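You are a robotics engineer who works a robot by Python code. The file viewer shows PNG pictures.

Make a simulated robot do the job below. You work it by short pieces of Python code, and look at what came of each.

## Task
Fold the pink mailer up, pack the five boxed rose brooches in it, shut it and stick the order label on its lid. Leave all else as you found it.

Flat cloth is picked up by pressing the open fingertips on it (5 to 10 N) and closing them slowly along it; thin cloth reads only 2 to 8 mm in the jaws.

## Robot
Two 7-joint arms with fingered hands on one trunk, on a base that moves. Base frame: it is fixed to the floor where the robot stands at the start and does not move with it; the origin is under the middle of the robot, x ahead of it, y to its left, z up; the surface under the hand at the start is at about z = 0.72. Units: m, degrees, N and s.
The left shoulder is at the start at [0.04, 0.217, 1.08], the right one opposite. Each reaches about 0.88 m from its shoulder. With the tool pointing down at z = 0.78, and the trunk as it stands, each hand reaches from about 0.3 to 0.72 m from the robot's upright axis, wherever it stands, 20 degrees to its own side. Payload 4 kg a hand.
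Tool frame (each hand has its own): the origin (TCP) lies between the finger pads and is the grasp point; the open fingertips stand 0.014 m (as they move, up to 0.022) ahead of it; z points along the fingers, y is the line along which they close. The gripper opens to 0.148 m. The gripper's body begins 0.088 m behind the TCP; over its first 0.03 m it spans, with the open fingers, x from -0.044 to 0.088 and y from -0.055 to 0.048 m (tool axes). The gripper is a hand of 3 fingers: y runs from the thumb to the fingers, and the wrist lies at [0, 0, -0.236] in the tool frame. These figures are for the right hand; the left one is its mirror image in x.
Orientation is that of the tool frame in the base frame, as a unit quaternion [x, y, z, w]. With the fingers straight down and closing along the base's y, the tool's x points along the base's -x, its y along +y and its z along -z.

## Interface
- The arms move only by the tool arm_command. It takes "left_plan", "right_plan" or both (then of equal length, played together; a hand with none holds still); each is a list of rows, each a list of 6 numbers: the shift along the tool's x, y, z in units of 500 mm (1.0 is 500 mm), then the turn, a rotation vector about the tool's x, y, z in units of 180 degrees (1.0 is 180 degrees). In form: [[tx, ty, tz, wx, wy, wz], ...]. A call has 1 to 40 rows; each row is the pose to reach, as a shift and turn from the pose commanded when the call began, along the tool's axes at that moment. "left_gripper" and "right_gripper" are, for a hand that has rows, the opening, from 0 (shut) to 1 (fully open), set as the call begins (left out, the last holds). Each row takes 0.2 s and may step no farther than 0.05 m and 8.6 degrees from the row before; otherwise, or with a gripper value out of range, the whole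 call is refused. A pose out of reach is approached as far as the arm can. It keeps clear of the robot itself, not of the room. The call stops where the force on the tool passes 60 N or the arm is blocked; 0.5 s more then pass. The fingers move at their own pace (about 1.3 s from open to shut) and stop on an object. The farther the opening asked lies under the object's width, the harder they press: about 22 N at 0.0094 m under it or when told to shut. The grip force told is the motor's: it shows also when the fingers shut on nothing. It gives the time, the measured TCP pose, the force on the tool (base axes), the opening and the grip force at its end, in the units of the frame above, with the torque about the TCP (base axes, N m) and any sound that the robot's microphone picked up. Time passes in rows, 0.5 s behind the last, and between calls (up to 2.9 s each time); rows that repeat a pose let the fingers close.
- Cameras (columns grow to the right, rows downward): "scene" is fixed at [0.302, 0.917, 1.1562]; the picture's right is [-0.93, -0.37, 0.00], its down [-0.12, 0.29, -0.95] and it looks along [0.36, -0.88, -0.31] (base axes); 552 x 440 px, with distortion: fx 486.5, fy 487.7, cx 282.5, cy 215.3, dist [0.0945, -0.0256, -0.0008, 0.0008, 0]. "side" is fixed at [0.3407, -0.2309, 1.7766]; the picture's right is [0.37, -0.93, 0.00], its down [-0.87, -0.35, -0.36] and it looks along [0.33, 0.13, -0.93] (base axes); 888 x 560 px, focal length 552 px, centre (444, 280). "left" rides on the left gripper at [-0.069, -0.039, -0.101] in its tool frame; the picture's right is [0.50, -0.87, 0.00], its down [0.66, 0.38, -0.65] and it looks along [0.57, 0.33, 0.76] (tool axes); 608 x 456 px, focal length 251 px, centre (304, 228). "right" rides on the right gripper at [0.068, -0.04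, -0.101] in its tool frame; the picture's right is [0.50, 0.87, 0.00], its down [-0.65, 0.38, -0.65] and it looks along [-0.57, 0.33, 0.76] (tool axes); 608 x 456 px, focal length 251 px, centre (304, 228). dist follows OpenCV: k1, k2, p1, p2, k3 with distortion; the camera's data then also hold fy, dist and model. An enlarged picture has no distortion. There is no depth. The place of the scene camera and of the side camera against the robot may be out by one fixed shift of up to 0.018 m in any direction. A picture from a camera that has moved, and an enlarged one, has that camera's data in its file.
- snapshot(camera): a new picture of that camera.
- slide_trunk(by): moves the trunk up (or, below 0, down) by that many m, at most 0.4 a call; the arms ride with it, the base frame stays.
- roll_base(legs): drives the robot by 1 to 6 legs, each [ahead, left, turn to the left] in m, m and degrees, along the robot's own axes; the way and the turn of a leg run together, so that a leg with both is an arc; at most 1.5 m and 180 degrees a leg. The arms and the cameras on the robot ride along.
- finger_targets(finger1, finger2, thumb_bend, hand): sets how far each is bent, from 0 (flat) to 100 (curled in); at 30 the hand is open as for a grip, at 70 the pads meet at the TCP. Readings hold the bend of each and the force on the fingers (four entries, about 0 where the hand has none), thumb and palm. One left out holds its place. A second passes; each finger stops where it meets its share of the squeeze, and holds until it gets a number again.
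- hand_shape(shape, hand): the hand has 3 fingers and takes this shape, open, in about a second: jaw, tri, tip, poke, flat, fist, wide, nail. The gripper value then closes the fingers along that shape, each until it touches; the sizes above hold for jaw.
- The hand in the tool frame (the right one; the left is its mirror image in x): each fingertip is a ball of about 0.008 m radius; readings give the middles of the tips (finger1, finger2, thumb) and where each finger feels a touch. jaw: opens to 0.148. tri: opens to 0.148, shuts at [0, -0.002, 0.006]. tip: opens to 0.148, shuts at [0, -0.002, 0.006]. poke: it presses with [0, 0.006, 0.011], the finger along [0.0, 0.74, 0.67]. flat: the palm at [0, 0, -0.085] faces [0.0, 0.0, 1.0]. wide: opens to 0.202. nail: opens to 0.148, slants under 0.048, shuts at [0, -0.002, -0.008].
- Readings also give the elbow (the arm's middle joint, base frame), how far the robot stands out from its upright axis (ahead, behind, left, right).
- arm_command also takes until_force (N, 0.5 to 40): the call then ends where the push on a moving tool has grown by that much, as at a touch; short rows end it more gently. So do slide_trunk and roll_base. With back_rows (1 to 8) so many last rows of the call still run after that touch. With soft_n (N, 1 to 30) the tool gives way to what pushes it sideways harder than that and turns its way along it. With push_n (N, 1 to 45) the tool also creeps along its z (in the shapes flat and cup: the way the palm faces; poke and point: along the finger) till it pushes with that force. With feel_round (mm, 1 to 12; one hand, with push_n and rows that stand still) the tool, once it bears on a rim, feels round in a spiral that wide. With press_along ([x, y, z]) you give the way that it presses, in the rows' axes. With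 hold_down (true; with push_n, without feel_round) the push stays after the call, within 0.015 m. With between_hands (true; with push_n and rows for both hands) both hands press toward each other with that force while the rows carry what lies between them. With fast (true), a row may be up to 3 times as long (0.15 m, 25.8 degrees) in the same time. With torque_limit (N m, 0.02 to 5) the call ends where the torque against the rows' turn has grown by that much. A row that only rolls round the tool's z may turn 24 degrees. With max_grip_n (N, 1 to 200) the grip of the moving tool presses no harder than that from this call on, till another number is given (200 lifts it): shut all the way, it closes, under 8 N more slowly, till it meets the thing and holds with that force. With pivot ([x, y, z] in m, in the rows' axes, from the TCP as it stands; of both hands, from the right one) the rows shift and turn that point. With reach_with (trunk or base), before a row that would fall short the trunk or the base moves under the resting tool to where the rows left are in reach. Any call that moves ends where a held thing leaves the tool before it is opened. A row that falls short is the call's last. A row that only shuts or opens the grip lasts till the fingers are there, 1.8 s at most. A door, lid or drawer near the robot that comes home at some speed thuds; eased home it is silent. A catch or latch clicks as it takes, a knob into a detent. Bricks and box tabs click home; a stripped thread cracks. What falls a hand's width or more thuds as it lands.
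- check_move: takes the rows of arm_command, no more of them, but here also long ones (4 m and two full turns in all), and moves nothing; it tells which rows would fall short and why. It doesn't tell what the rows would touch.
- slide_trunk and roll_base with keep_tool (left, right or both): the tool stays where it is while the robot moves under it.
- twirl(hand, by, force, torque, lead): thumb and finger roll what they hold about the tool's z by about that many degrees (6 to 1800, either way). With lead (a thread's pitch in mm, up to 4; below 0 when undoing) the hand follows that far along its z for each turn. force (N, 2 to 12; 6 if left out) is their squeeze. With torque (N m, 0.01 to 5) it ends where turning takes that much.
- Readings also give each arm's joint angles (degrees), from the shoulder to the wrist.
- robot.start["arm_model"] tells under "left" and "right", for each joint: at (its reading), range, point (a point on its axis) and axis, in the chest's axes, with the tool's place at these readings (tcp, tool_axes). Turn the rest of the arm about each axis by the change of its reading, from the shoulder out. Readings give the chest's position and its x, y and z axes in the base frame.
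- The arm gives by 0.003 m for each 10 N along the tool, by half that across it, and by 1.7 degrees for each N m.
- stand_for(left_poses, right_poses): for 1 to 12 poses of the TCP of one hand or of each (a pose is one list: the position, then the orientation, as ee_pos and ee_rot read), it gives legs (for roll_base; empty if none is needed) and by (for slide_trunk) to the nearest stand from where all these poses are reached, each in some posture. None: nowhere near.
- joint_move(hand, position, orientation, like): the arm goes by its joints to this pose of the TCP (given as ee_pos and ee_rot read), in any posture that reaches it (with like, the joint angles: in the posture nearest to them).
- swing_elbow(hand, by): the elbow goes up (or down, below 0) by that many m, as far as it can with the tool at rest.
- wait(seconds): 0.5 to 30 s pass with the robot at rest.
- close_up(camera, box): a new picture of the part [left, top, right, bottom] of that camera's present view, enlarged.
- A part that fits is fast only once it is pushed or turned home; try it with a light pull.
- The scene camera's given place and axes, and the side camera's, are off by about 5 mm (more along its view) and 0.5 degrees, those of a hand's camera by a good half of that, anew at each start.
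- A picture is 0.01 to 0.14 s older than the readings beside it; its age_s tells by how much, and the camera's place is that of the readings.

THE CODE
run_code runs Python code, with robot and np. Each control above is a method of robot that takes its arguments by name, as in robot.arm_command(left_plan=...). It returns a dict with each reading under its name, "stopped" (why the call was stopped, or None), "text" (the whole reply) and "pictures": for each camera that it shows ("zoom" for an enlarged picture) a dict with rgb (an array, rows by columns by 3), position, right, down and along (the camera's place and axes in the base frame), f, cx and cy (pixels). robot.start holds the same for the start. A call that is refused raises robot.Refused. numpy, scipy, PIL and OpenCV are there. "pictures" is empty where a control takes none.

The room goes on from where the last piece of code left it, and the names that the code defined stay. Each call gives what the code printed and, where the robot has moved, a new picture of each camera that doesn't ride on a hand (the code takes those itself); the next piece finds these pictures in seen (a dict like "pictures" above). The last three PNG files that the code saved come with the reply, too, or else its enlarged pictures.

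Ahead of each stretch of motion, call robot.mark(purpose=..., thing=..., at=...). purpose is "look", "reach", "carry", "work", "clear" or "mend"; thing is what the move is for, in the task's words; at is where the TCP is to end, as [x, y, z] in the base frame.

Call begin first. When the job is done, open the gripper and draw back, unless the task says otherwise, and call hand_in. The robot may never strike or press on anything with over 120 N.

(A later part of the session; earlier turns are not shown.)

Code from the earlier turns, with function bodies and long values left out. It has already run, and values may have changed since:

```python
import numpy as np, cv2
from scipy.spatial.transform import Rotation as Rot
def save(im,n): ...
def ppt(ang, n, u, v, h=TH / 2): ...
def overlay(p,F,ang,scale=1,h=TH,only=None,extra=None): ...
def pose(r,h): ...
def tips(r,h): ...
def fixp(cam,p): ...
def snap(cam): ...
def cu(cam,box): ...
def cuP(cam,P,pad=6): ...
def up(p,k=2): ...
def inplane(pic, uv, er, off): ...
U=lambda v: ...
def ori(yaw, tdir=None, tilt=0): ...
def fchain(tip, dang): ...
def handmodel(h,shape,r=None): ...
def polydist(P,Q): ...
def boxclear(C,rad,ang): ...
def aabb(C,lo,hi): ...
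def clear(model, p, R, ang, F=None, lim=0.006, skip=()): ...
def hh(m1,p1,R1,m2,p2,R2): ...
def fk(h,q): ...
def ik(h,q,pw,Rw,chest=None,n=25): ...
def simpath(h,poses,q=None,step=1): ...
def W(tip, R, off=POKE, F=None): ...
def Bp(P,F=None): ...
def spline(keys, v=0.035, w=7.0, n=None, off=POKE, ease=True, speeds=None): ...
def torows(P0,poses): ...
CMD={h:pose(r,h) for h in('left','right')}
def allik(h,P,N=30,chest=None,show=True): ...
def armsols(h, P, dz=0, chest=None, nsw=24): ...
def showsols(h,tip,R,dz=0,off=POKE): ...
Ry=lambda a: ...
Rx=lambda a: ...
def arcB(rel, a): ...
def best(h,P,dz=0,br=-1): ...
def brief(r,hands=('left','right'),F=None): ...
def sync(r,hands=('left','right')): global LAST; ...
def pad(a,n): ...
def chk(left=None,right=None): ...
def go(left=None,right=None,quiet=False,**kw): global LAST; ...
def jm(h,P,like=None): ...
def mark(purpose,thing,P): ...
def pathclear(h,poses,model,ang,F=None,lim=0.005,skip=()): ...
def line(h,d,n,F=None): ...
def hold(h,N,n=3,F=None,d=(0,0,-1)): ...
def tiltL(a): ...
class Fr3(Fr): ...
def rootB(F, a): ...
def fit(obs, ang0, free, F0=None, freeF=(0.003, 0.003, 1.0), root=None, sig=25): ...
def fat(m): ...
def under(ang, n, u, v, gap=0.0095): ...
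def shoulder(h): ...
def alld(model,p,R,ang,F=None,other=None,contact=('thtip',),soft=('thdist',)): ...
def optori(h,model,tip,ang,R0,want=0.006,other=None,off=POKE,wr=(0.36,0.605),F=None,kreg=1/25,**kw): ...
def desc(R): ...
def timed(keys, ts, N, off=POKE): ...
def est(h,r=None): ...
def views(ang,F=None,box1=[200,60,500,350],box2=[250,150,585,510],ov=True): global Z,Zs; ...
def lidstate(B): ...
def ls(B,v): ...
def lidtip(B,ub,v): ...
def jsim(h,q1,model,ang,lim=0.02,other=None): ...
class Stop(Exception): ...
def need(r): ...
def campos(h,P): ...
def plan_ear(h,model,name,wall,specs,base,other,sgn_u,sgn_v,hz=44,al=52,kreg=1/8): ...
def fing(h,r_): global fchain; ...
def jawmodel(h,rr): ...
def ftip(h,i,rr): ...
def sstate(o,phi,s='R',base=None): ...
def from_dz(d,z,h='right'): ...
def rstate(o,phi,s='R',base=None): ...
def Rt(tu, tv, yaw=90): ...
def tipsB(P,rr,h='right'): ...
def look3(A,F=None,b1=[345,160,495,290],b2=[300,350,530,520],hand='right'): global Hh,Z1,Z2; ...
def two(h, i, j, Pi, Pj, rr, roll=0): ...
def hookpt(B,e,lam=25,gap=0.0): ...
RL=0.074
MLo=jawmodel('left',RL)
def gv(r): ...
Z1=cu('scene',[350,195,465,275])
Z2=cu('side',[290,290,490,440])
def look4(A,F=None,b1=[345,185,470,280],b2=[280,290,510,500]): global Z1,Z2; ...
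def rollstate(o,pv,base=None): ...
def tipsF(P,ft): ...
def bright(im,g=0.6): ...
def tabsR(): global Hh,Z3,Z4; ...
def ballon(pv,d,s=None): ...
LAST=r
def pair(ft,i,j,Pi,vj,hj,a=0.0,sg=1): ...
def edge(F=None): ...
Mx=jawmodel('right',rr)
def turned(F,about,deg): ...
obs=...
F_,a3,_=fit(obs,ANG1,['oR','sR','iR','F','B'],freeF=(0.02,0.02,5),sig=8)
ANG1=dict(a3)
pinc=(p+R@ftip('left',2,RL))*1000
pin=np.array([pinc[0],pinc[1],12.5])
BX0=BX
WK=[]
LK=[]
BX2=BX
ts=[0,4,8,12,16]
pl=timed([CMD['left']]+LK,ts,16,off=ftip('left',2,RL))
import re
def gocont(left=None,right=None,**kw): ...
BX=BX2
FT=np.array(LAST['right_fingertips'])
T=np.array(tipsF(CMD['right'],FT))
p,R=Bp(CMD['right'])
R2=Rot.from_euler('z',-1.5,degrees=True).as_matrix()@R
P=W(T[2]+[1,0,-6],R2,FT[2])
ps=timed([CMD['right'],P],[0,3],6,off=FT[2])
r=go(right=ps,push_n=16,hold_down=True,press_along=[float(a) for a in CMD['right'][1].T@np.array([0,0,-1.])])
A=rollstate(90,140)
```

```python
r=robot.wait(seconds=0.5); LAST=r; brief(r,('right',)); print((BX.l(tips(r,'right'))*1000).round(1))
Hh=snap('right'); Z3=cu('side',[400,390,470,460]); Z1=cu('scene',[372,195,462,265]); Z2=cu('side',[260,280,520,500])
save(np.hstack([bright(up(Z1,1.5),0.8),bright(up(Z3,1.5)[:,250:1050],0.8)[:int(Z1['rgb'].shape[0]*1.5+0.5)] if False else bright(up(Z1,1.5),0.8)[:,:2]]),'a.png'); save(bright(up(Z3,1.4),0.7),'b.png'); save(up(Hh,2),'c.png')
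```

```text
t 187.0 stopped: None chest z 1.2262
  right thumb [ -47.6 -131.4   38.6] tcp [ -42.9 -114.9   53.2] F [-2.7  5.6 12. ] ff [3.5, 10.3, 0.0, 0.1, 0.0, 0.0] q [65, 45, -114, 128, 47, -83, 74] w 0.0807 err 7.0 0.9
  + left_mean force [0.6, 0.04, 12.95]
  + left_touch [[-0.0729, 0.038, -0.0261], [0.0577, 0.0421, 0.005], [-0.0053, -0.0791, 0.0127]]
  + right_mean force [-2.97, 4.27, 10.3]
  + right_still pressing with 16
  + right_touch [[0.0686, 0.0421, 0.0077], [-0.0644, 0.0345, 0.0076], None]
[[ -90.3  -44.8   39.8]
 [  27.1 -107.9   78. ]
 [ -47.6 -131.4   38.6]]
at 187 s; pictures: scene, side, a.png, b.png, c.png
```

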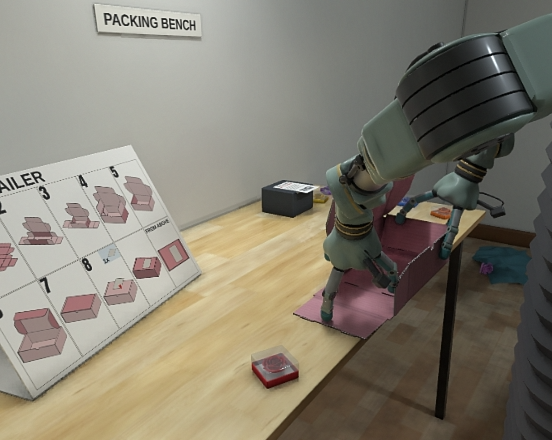

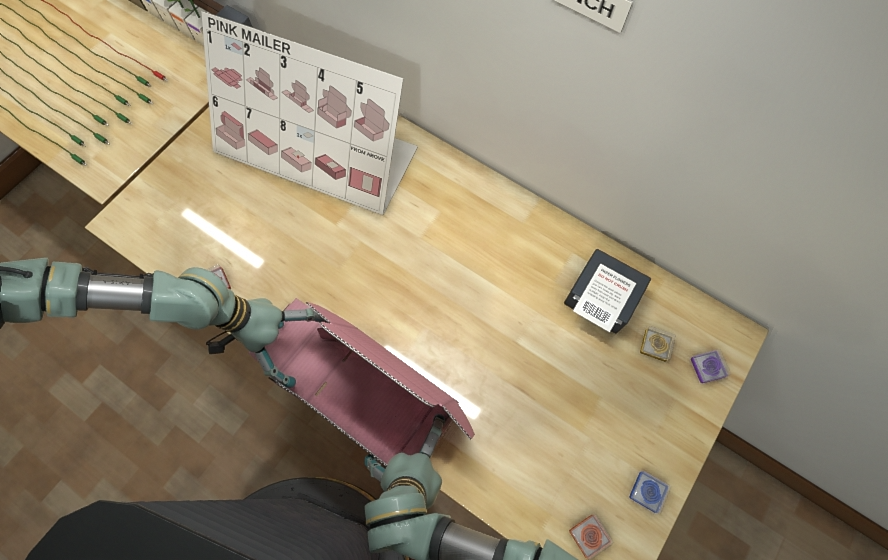

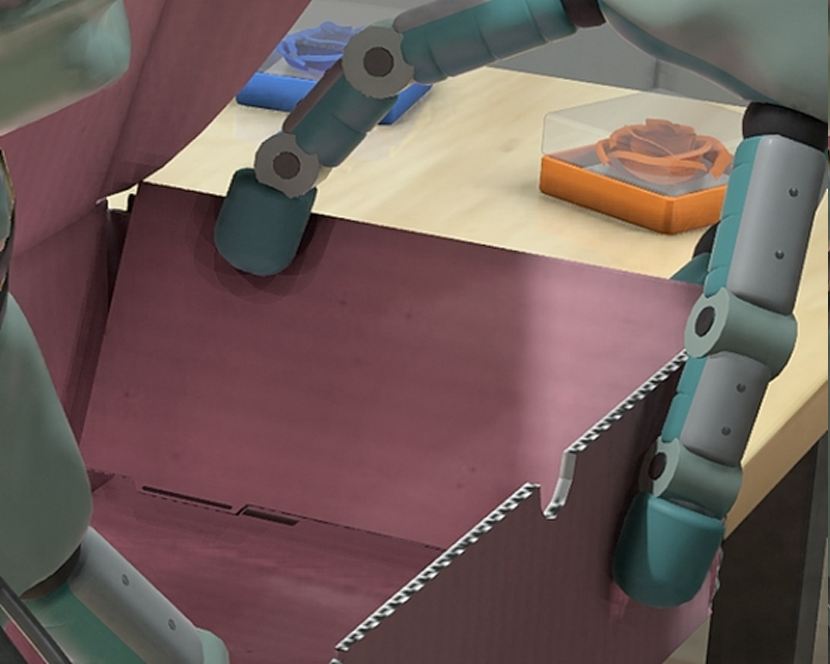

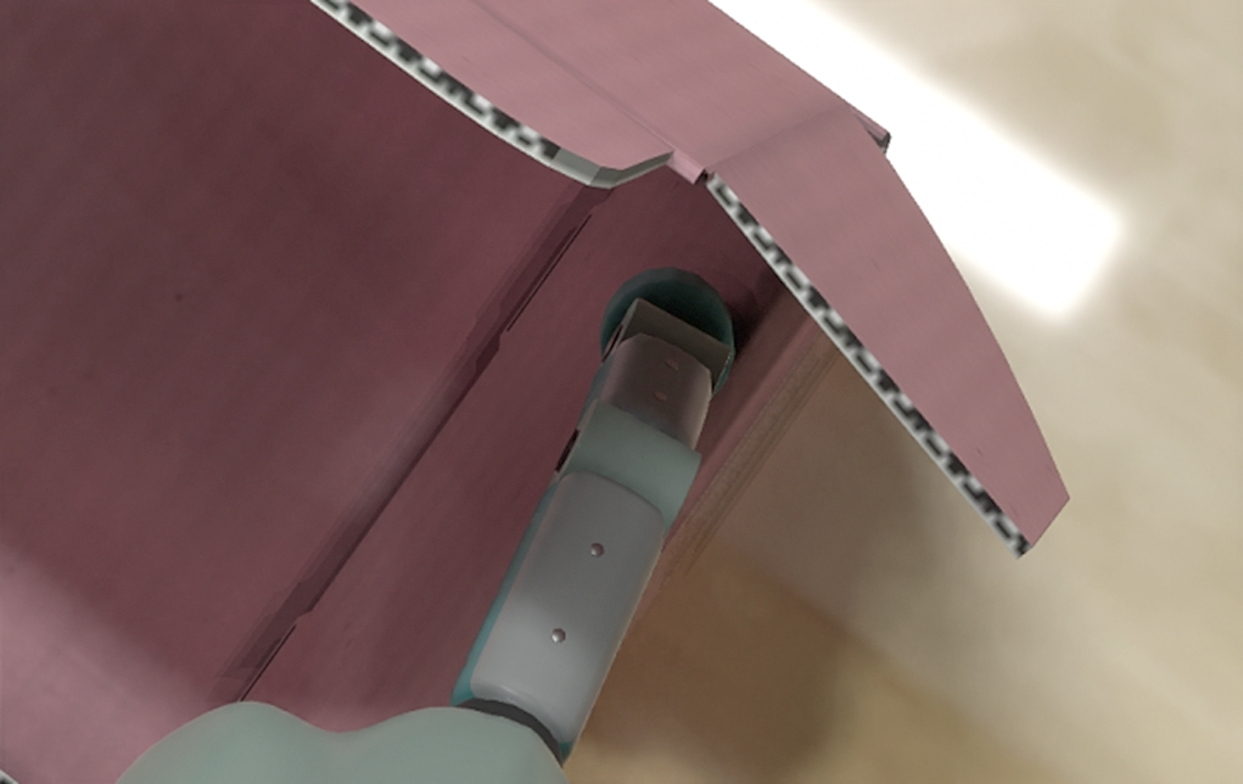

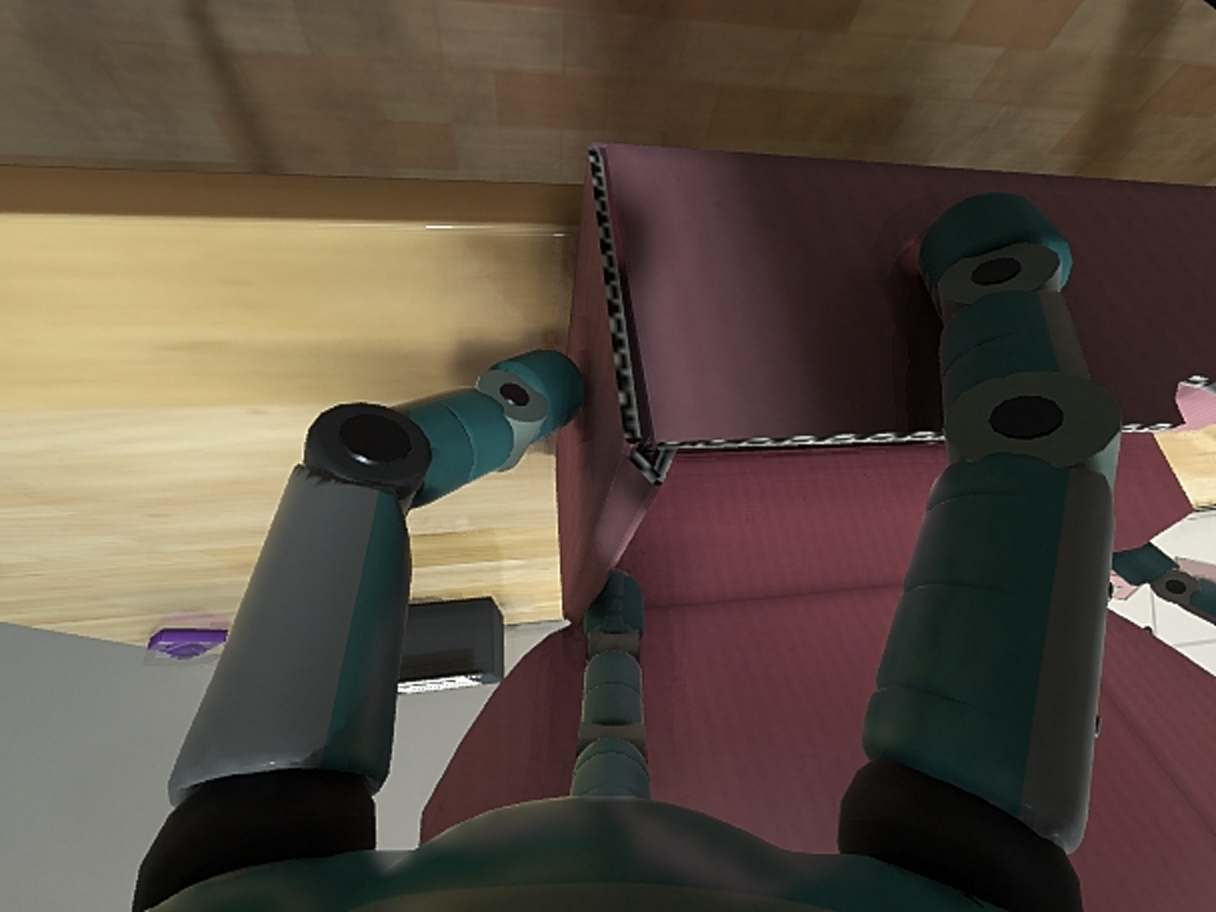

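```python
obs=[(Z2,1.4,'base',-40,113.5,3,375,388),(Z2,1.4,'iL',70.5,273.8,3,288,64),(Z1,1.5,'iR',73.4,-201.5,0,141,182),(Z1,1.5,'iR',70.5,-273.8,0,78,470),(Z1,1.5,'base',25,-115.5,3,298,519),(Z1,1.5,'iR',25,-273.8,0,245,505),
(Z1,1.5,'F',-150.6,10.5,1.5,534,486),(Z1,1.5,'B',150,-117,1.5,106,203),(Z3,1.4,'iR',25,-273.8,0,499,336),(Z3,1.4,'iR',-25,-273.8,0,313,610),(Z3,1.4,'B',150,-117,0,889,139)]
a0=rollstate(90,152); a0.update(B=85,F=89,sR=42,iR=110)
F_,a3,_=fit(obs,a0,['oR','sR','iR','F','B'],freeF=(0.02,0.02,5),sig=8)
print((F_.l(tips(LAST,'right'))*1000).round(1)); print('peak',ppt(a3,'sR',0.025,-0.2015,0)*1000)
im=overlay(Hh,F_,a3,2,h=0,only=('oR','sR','iR','F'),extra=list(tips(LAST,'right'))); save(im[300:720,440:780].repeat(2,0).repeat(2,1),'a.png'); save(overlay(Z3,F_,a3,1.4,h=0,only=('oR','sR','iR'),extra=list(tips(LAST,'right'))),'b.png')
```

```text
shift [-6.3  1.1  0. ] turn -2.08 {'B': 85.8, 'lid': 20.0, 'fR': 17.5, 'F': 91.6, 'eFR': 90.0, 'eBR': 90.0, 'eFL': -2.5, 'eBL': 42.0, 'oR': 88.5, 'sR': 42.9, 'iR': 110.2} res mm [1.0, 0.3, 0.3, -0.0, -0.9, 0.7, -0.7, -1.1, -0.0, 0.5, 0.8, -0.2, 0.1, -0.2, 0.1, 0.5, -0.3, 2.7, -0.2, -0.1, -0.6, -0.6]
[[ -82.4  -48.9   39.8]
 [  37.3 -107.6   78. ]
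 [ -36.5 -133.9   38.6]]
peak [  25.         -118.74042669   82.34196362]
at 187 s; pictures: a.png, b.png
```

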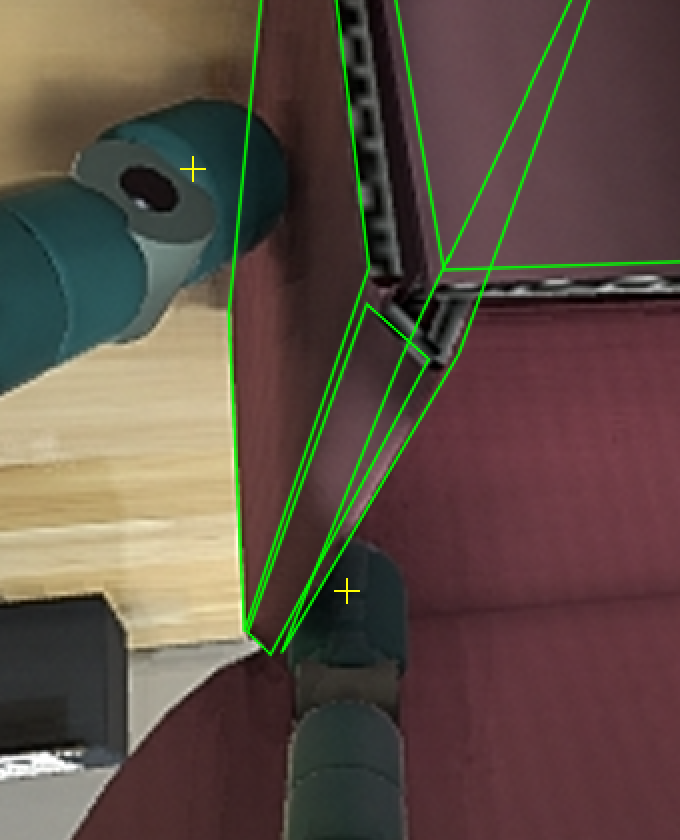

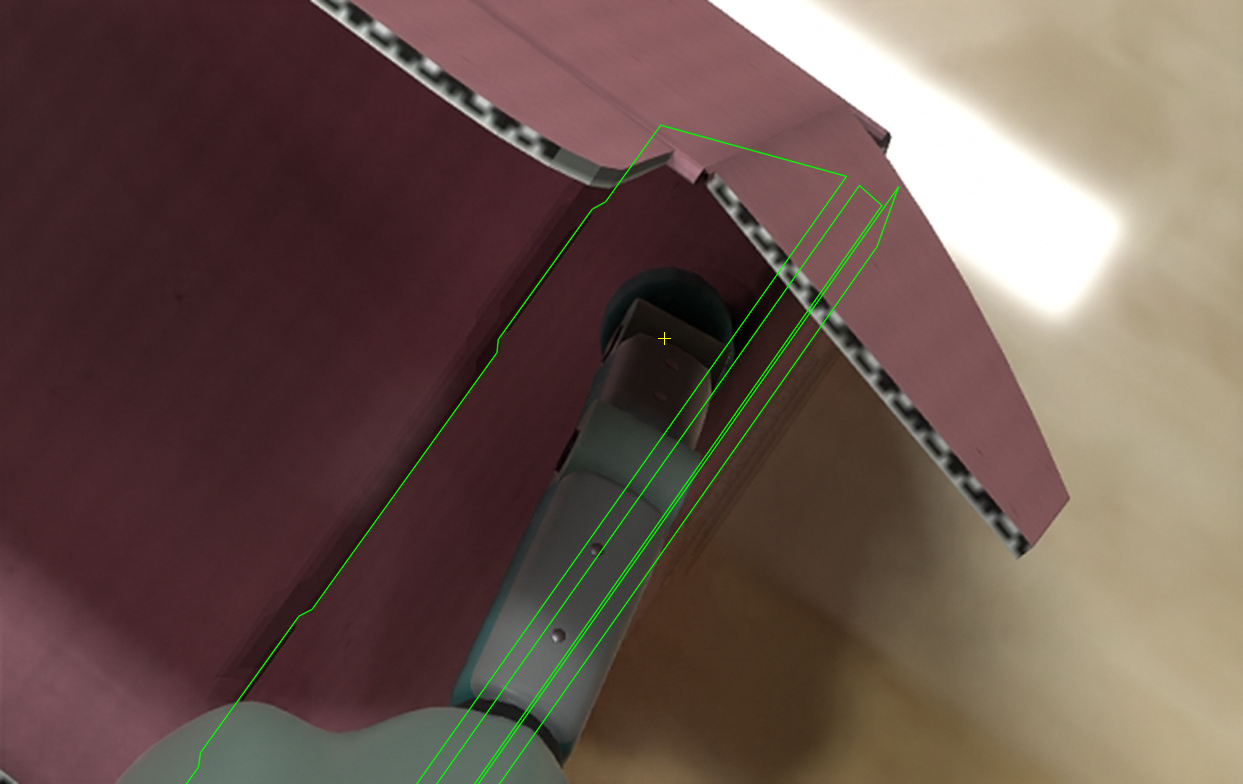

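```python
BX=F_; ANG1=dict(a3); CMD['right']=pose(LAST,'right'); FL=np.array(LAST['right_fingertips']); print(FL)
FT=np.array([[0.0700,0.0414,0.0064],[-0.0611,0.0345,0.006],[0.0001,-0.0146,0.0062]])
T=np.array(tipsF(CMD['right'],FL)); print(T,desc(Bp(CMD['right'])[1]))
FH=FT.copy(); FH[1]=0.5*(FL[1]+FT[1])
K1=pair(FH,1,2,T[1]+[-3,-0.5,0],-134,63,-3,sg=-1); th=np.array(tipsF(K1,FH))[2]
K2=pair(FT,2,1,np.array([th[0],-130.5,67]),-108,84,3)
K3=pair(FT,2,1,np.array([th[0],-130.3,67]),-110,96,4); K4=pair(FT,2,1,np.array([th[0],-130.3,67]),-118.5,96,5)
for P in(K1,K2,K3,K4): print(tipsF(P,FT),desc(Bp(P)[1]),best('right',P,0,-1),np.linalg.norm(campos('right',P)[:2]).round(3))
```

```text
[[ 0.0754  0.0405  0.0052]
 [-0.0633  0.0392  0.0042]
 [ 0.0007 -0.0206  0.0092]]
[[ -82.4  -48.9   39.8]
 [  37.3 -107.6   78. ]
 [ -36.5 -133.9   38.6]] [67, 24, 23]
[[-87.1, -57.3, 64.2], [32.6, -109.8, 76.7], [-40.8, -134.0, 63.0]] [70, 36, 10] ([67, 47, -105, 123, 72, -82, 54], 21) 0.334
[[-85.5, -52.9, 67.1], [32.4, -108.0, 84.0], [-40.8, -130.5, 67.0]] [69, 31, 13] ([67, 46, -105, 125, 69, -84, 59], 19) 0.328
[[-84.6, -52.2, 65.3], [29.2, -110.0, 96.0], [-40.8, -130.3, 67.0]] [68, 27, 22] ([63, 48, -107, 130, 54, -85, 67], 14) 0.316
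[[-75.5, -47.7, 66.7], [31.1, -118.5, 96.0], [-40.8, -130.3, 67.0]] [62, 23, 22] ([63, 47, -107, 130, 55, -88, 76], 14) 0.311
at 187 s; pictures: none, as the robot has not moved
```

```python
BX0=BX; pinB=BX.l(tips(LAST,'left'))[2]*1000
BX=turned(BX0,pinB,1.3); thn=BX.l(BX0.w(np.array([th[0],-130.3,67])/1000))*1000; print(thn)
K4=pair(FT,2,1,np.array([thn[0],-130.3,67]),-118.5,96,5); print(tipsF(K4,FT))
BX2=BX; BX=BX0
ps=spline([CMD['right'],K1,K2,K3,K4],off=FT[1],v=0.008,w=4); print(len(ps))
mark('reach','pink mailer right wall top',ps[-1]); r=gocont(right=ps); BX=BX2
print(r['right_bend'],r['right_fingertips'],(BX.l(tips(r,'right'))*1000).round(1))
def lookR(A):
    global Hh,Z1,Z2,Z3
    Hh=snap('right'); Z3=cu('side',[400,390,470,460]); Z1=cu('scene',[372,195,462,265]); Z2=cu('side',[260,280,520,500])
    T=list(tips(LAST,'right'))
    save(np.hstack([bright(up(Z1,1.5),0.8),overlay(Z1,BX,A,1.5,h=0,only=('oR','sR','iR','F','B'),extra=T)]),'a.png'); save(np.hstack([bright(up(Hh,4)[640:1440,900:1600],0.7),overlay(Hh,BX,A,4,h=0,only=('oR','sR','iR','F'),extra=T)[640:1440,900:1600]]),'b.png'); save(overlay(Z3,BX,A,1.4,h=0,only=('oR','sR','iR'),extra=T),'c.png')
q,A=ballon(97,10); A.update(B=85,F=90); lookR(A)
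```

```text
[ -49.6821436  -129.06852789   67.        ]
[[-84.4, -47.7, 66.7], [22.3, -118.5, 96.0], [-49.7, -130.3, 67.0]]
11
resumed at row 7
t 190.9 stopped: None chest z 1.2267
  left thumb [ 10.4 261.8  12.8] tcp [  3.5 195.5  47. ] F [0.7 0.8 3.2] ff [0.7, 0.4, 0.0, 0.0, 3.7, 0.1] q [71, 37, -108, 93, 90, -42, -37] w 0.1315 err 6.2 1.1
  right thumb [ -43.6 -136.9   60.3] tcp [ -39.  -122.2   73.2] F [-1.7 -1.9 -1.1] ff [2.9, 2.8, 0.0, 0.1, 4.0, 0.1] q [67, 46, -113, 132, 53, -86, 78] w 0.0784 err 4.9 0.5
  > right joints allow a turn about the tool's z of: [110.0, -270.0]
  + left_touch [[-0.0731, 0.0374, -0.0292], None, [-0.0043, -0.0791, 0.0125]]
  + right_touch [[0.0682, 0.0413, 0.0076], [-0.0682, 0.0299, 0.0119], [0.003, -0.012, 0.0076]]
[29.0, 36.0, 67.0] [[0.0737, 0.039, 0.0063], [-0.063, 0.0332, 0.0047], [0.0, -0.0184, 0.0082]] [[ -91.   -50.5   61.3]
 [  20.9 -122.6   93.1]
 [ -52.6 -135.6   60.3]]
at 191 s; pictures: scene, side, a.png, b.png, c.png
```

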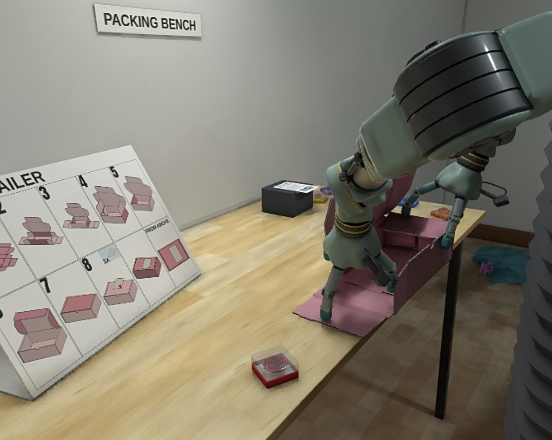

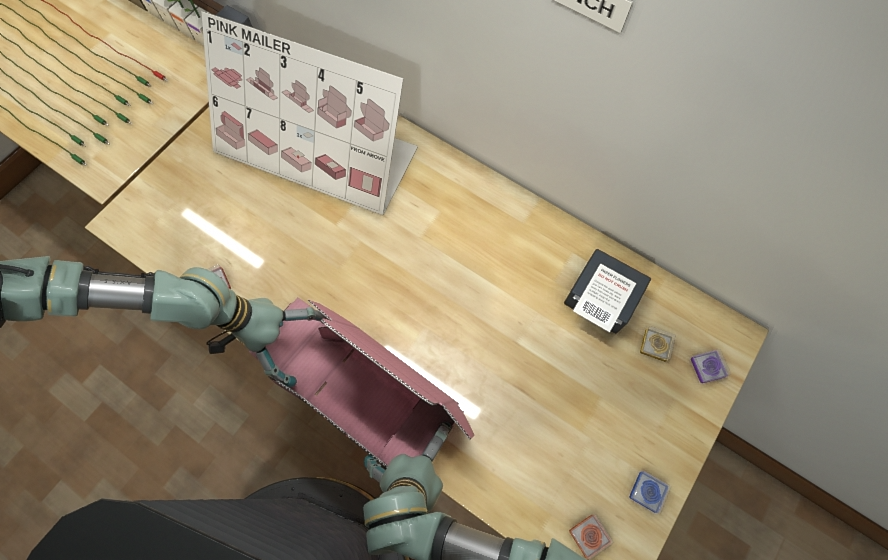

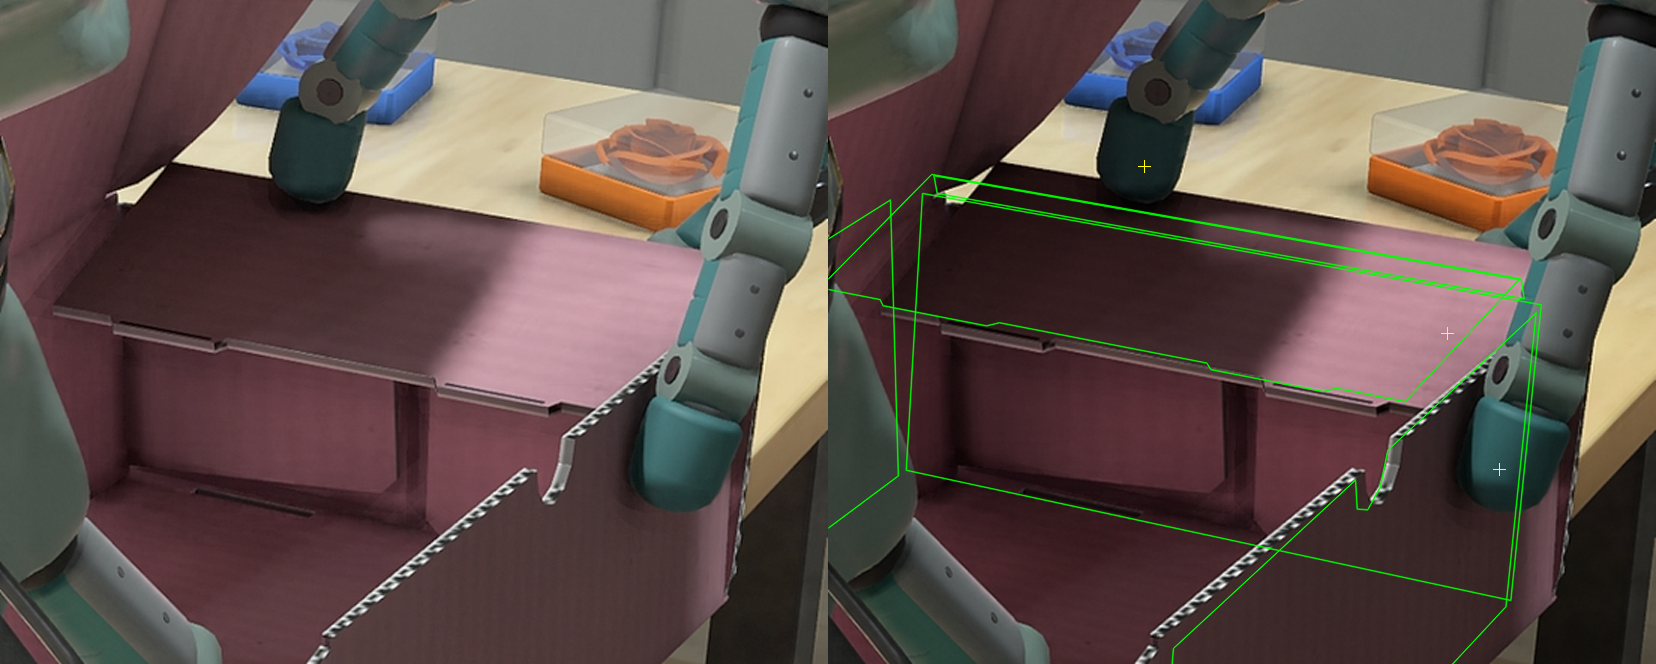

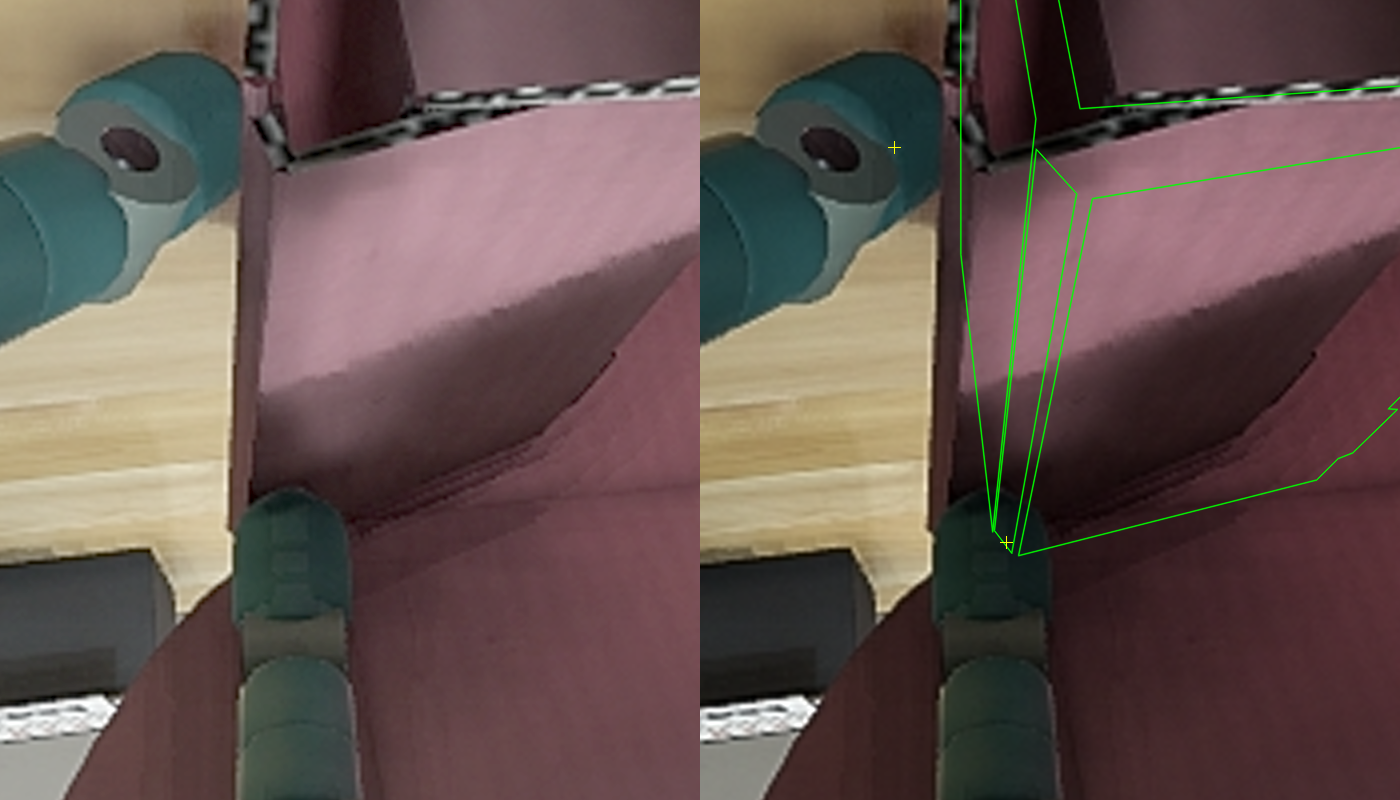

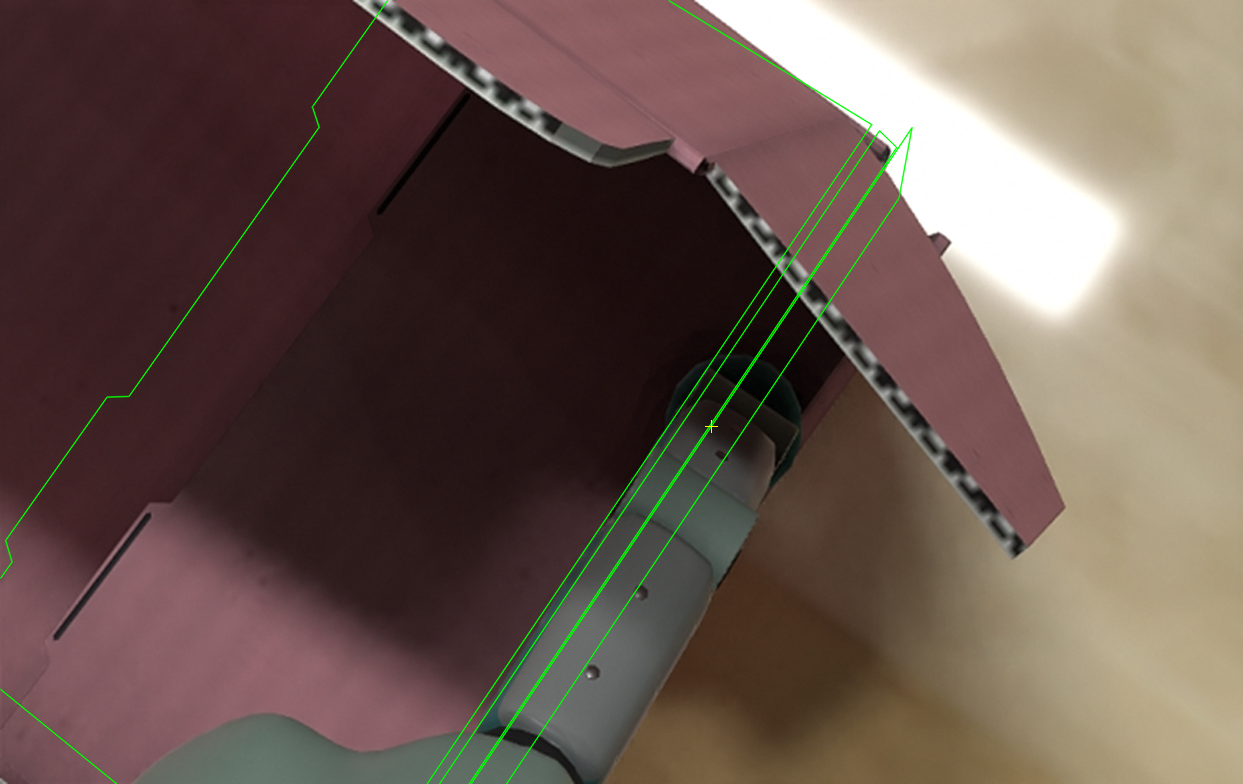

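```python
BX=BX0; CMD['left']=pose(LAST,'left'); mark('work','pink mailer',CMD['left']); hold('left',10,2)
CMD['right']=pose(LAST,'right'); T=np.array(tipsF(CMD['right'],FT)); print(T)
K5=pair(FT,2,1,np.array([-47,-129.5,66]),-118,104,5); print(tipsF(K5,FT),desc(Bp(K5)[1]),best('right',K5,0,-1))
K45=pair(FT,2,1,np.array([-45,-131,66]),-120,103,5)
ps=spline([CMD['right'],K45,K5],off=FT[1],v=0.005,w=3,ease=False); mark('reach','pink mailer right wall top',ps[-1]); r=gocont(right=ps)
print(r['right_bend'],r['right_fingertips'],(BX.l(tips(r,'right'))*1000).round(1)); lookR(A)
```

```text
t 191.8 stopped: None chest z 1.2265
  left thumb [  9.7 261.5  12.5] tcp [  3.9 196.   46.5] F [-0.4  3.   6.8] ff [0.3, 0.3, 0.0, 0.0, 6.6, 0.0] q [71, 37, -108, 93, 90, -42, -37] w 0.132 err 0.0 0.0
  right thumb [ -43.4 -136.5   61.3] tcp [ -38.9 -122.6   73.6] F [-3.  -3.9 -0.2] ff [2.8, 5.2, 0.0, 0.0, 6.4, 0.0] q [67, 46, -113, 132, 52, -87, 78] w 0.0779 err 4.8 0.4
  > left joints allow a turn about the tool's z of: [130.0, -210.0]
  + left_mean force [0.85, 2.34, 5.53]
  + left_still pressing with 10
  + left_touch [[-0.0722, 0.0377, -0.0302], None, [-0.0048, -0.0792, 0.0129]]
  + right_mean force [-2.63, -2.58, -0.51]
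  + right_touch [[0.0688, 0.0422, 0.0082], [-0.0691, 0.029, 0.0123], [0.0022, -0.0108, 0.008]]
[[ -79.   -52.4   62.8]
 [  28.9 -120.9   92.6]
 [ -42.7 -134.3   63.6]]
[[-82.0, -47.1, 63.1], [20.7, -118.0, 104.0], [-47.0, -129.5, 66.0]] [62, 20, 29] ([59, 47, -110, 134, 44, -96, 83], 10)
t 193.2 stopped: None chest z 1.2265
  left thumb [ 10.9 262.7  13.4] tcp [  4.4 196.9  45.8] F [ 0.2  1.8 10.9] ff [0.3, 0.5, 0.0, 0.0, 10.9, 0.0] q [71, 37, -108, 93, 89, -42, -36] w 0.1319 err 1.2 0.5
  right thumb [ -49.1 -133.2   61.1] tcp [ -44.3 -116.8   75.4] F [-0.8 -2.1 -0.6] ff [0.9, 0.0, 0.0, 0.0, 1.4, 0.0] q [62, 46, -113, 135, 45, -95, 87] w 0.079 err 1.9 1.1
  > right joints allow a turn about the tool's z of: [170.0, -280.0]
  + left_still pressing with 10
  + left_touch [None, [0.0586, 0.0424, 0.0039], [-0.0061, -0.0787, 0.0136]]
  + right_touch [[0.066, 0.0428, 0.0088], None, [0.0038, -0.0154, 0.0081]]
[30.0, 36.0, 65.0] [[0.072, 0.04, 0.006], [-0.0611, 0.0356, 0.0068], [0.0001, -0.0209, 0.0077]] [[ -84.   -45.6   62.1]
 [  21.8 -116.4  101.4]
 [ -49.1 -133.2   61.1]]
at 193 s; pictures: scene, side, a.png, b.png, c.png
```

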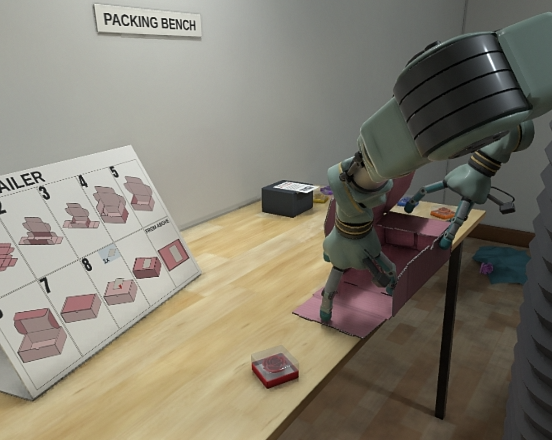

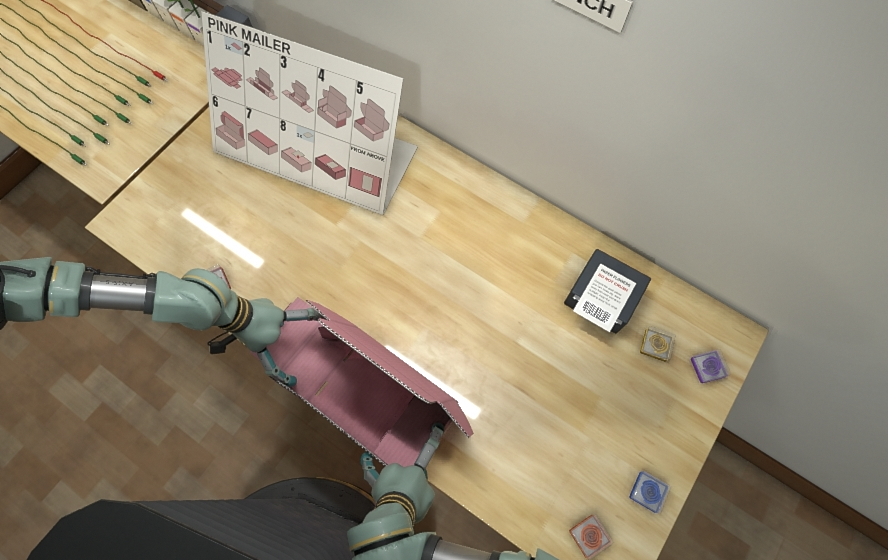

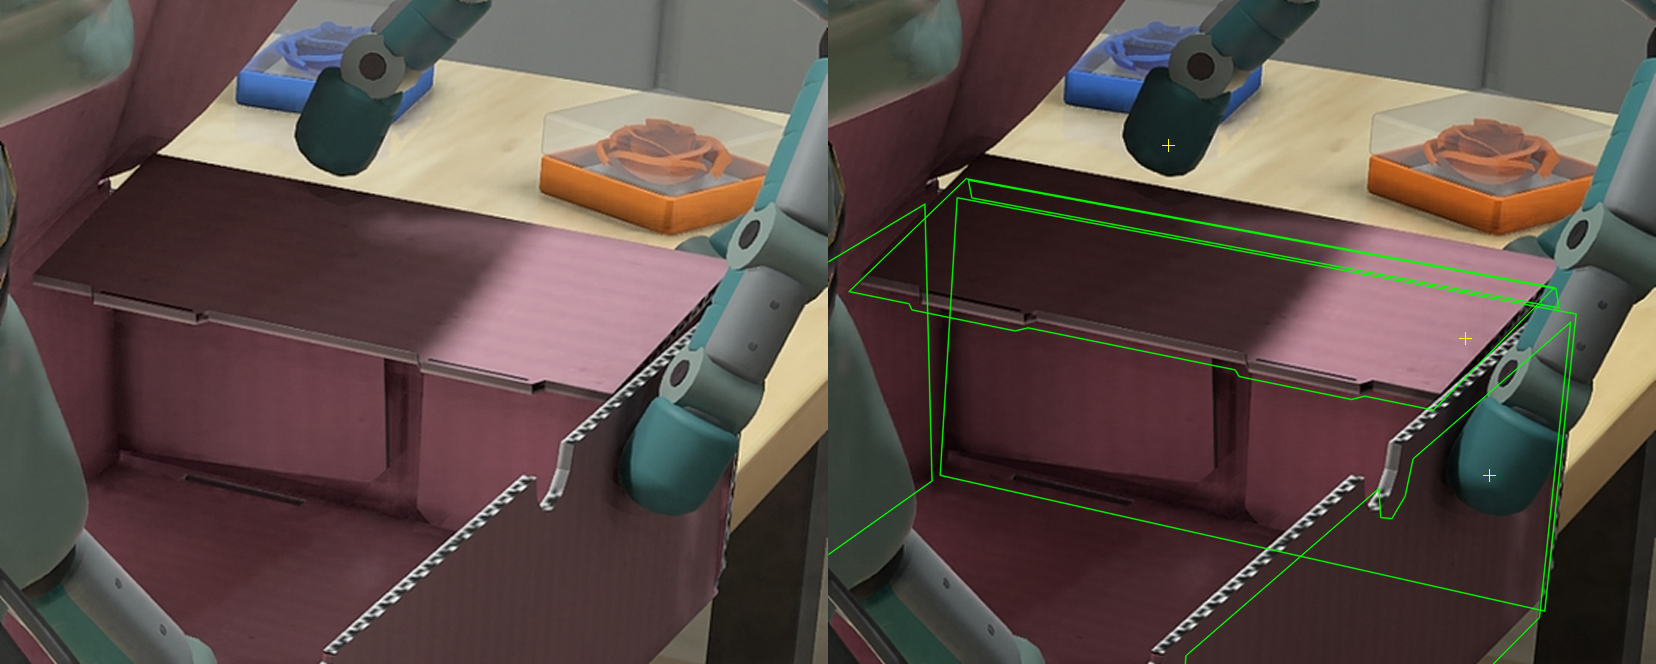

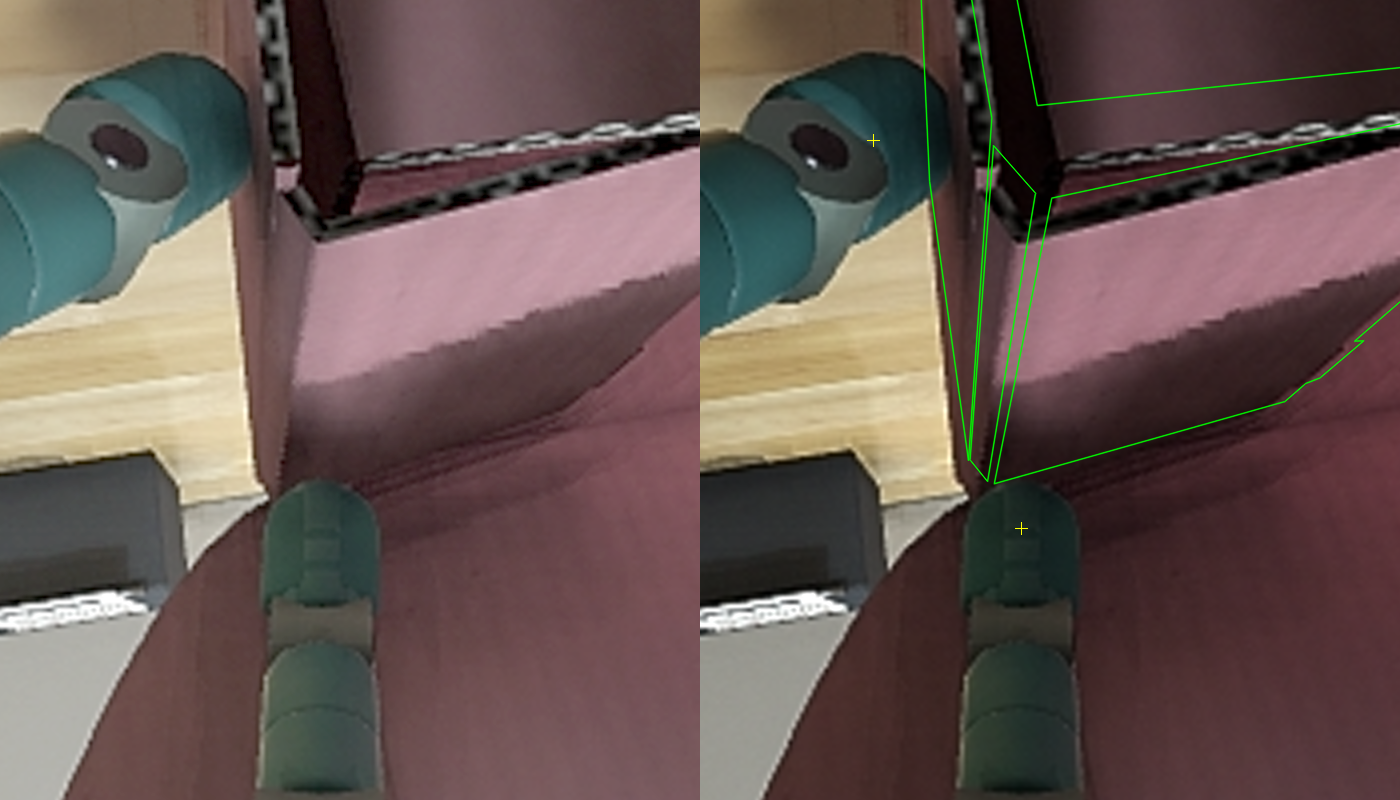

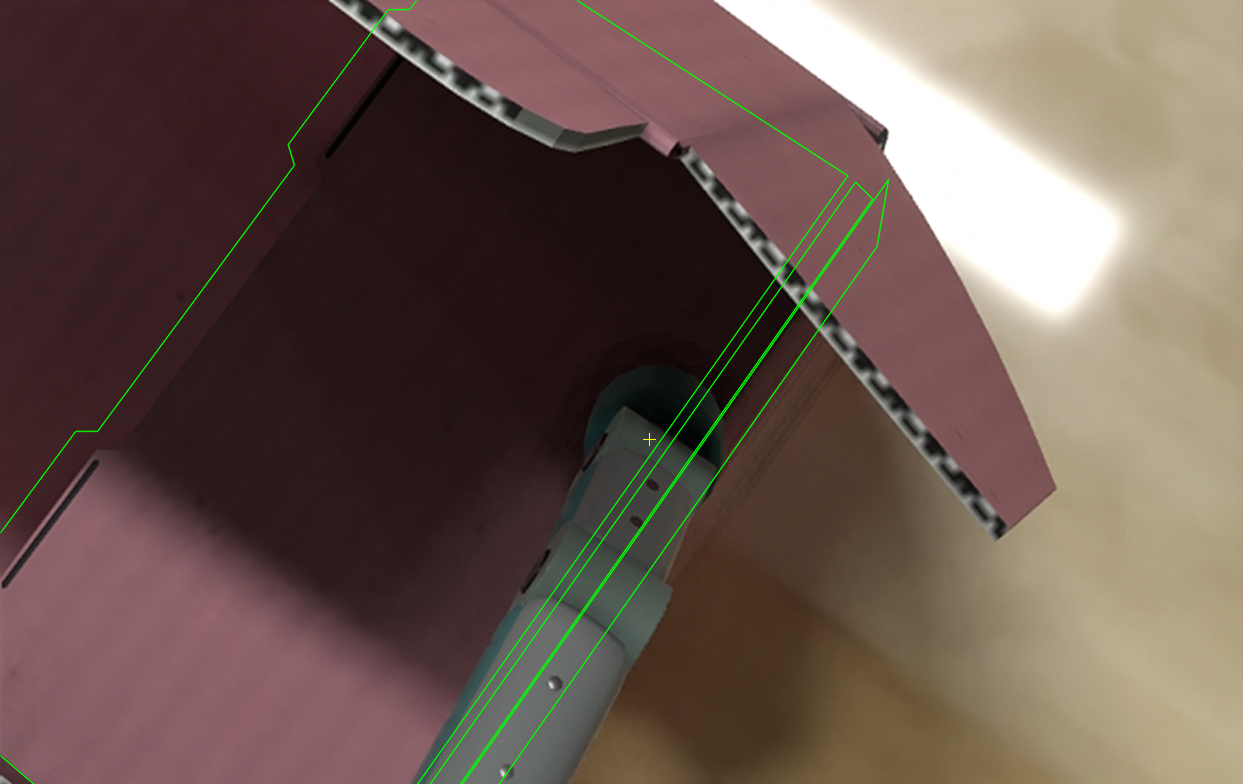

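```python
FT=np.array(LAST['right_fingertips']); CMD['right']=pose(LAST,'right')
BX0=BX; pinB=BX.l(tips(LAST,'left'))[2]*1000; BX=turned(BX0,pinB,0.8)
print(tipsF(CMD['right'],FT))
K6=pair(FT,2,1,np.array([-55,-129.5,62]),-120,100,6); K7=pair(FT,2,1,np.array([-55,-129.5,60]),-119.5,90,6); K8=pair(FT,2,1,np.array([-55,-129,55]),-116.5,78,7)
for P in(K6,K7,K8): print(tipsF(P,FT),desc(Bp(P)[1]))
ps=spline([CMD['right'],K6,K7,K8],off=FT[1],speeds=[0.004,0.005,0.004],w=2.5,ease=False); print(len(ps))
mark('work','pink mailer right wall top',ps[-1]); r=gocont(right=ps)
print(r['right_bend'],r['right_fingertips'],(BX.l(tips(r,'right'))*1000).round(1)); A=rollstate(90,150); A.update(B=85,F=90,sR=85,iR=65); lookR(A)
```

```text
[[-88.2, -44.2, 62.1], [16.5, -116.5, 101.4], [-54.6, -132.3, 61.1]]
[[-82.3, -39.4, 67.1], [18.5, -120.0, 100.0], [-55.0, -129.5, 62.0]] [56, 21, 27]
[[-81.7, -39.4, 66.7], [22.1, -119.5, 90.0], [-55.0, -129.5, 60.0]] [56, 24, 21]
[[-84.0, -39.8, 64.5], [24.1, -116.5, 78.0], [-55.0, -129.0, 55.0]] [57, 34, 17]
8
t 195.6 stopped: None chest z 1.2263
  left thumb [ 11.6 263.4  12.9] tcp [  4.2 196.1  46. ] F [0.6 2.2 9.9] ff [0.5, 0.6, 0.1, 0.1, 9.5, 0.0] q [71, 37, -108, 93, 90, -42, -37] w 0.133 err 1.3 0.4
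  right thumb [ -50.2 -126.2   64.7] tcp [ -44.8 -115.2   74.6] F [-5.6 -7.  11.7] ff [0.9, 8.0, 0.0, 0.0, 2.8, 0.0] q [68, 47, -112, 130, 57, -82, 78] w 0.0752 err 7.1 2.2
  > right joints allow a turn about the tool's z of: [110.0, -270.0]
  + left_still pressing with 10
  + left_touch [[-0.0732, 0.0386, -0.0236], [0.0591, 0.0415, 0.0039], [-0.0049, -0.0809, 0.0113]]
  + right_touch [[0.0664, 0.0445, 0.0078], [-0.0661, 0.041, 0.013], [0.0028, -0.0104, 0.0078]]
[30.0, 34.0, 68.0] [[0.0713, 0.0395, 0.0056], [-0.0649, 0.037, 0.0063], [-0.0003, -0.0146, 0.0061]] [[ -81.5  -42.3   70.2]
 [  28.7 -120.2   88.7]
 [ -50.2 -126.2   64.7]]
at 196 s; pictures: scene, side, a.png, b.png, c.png
```

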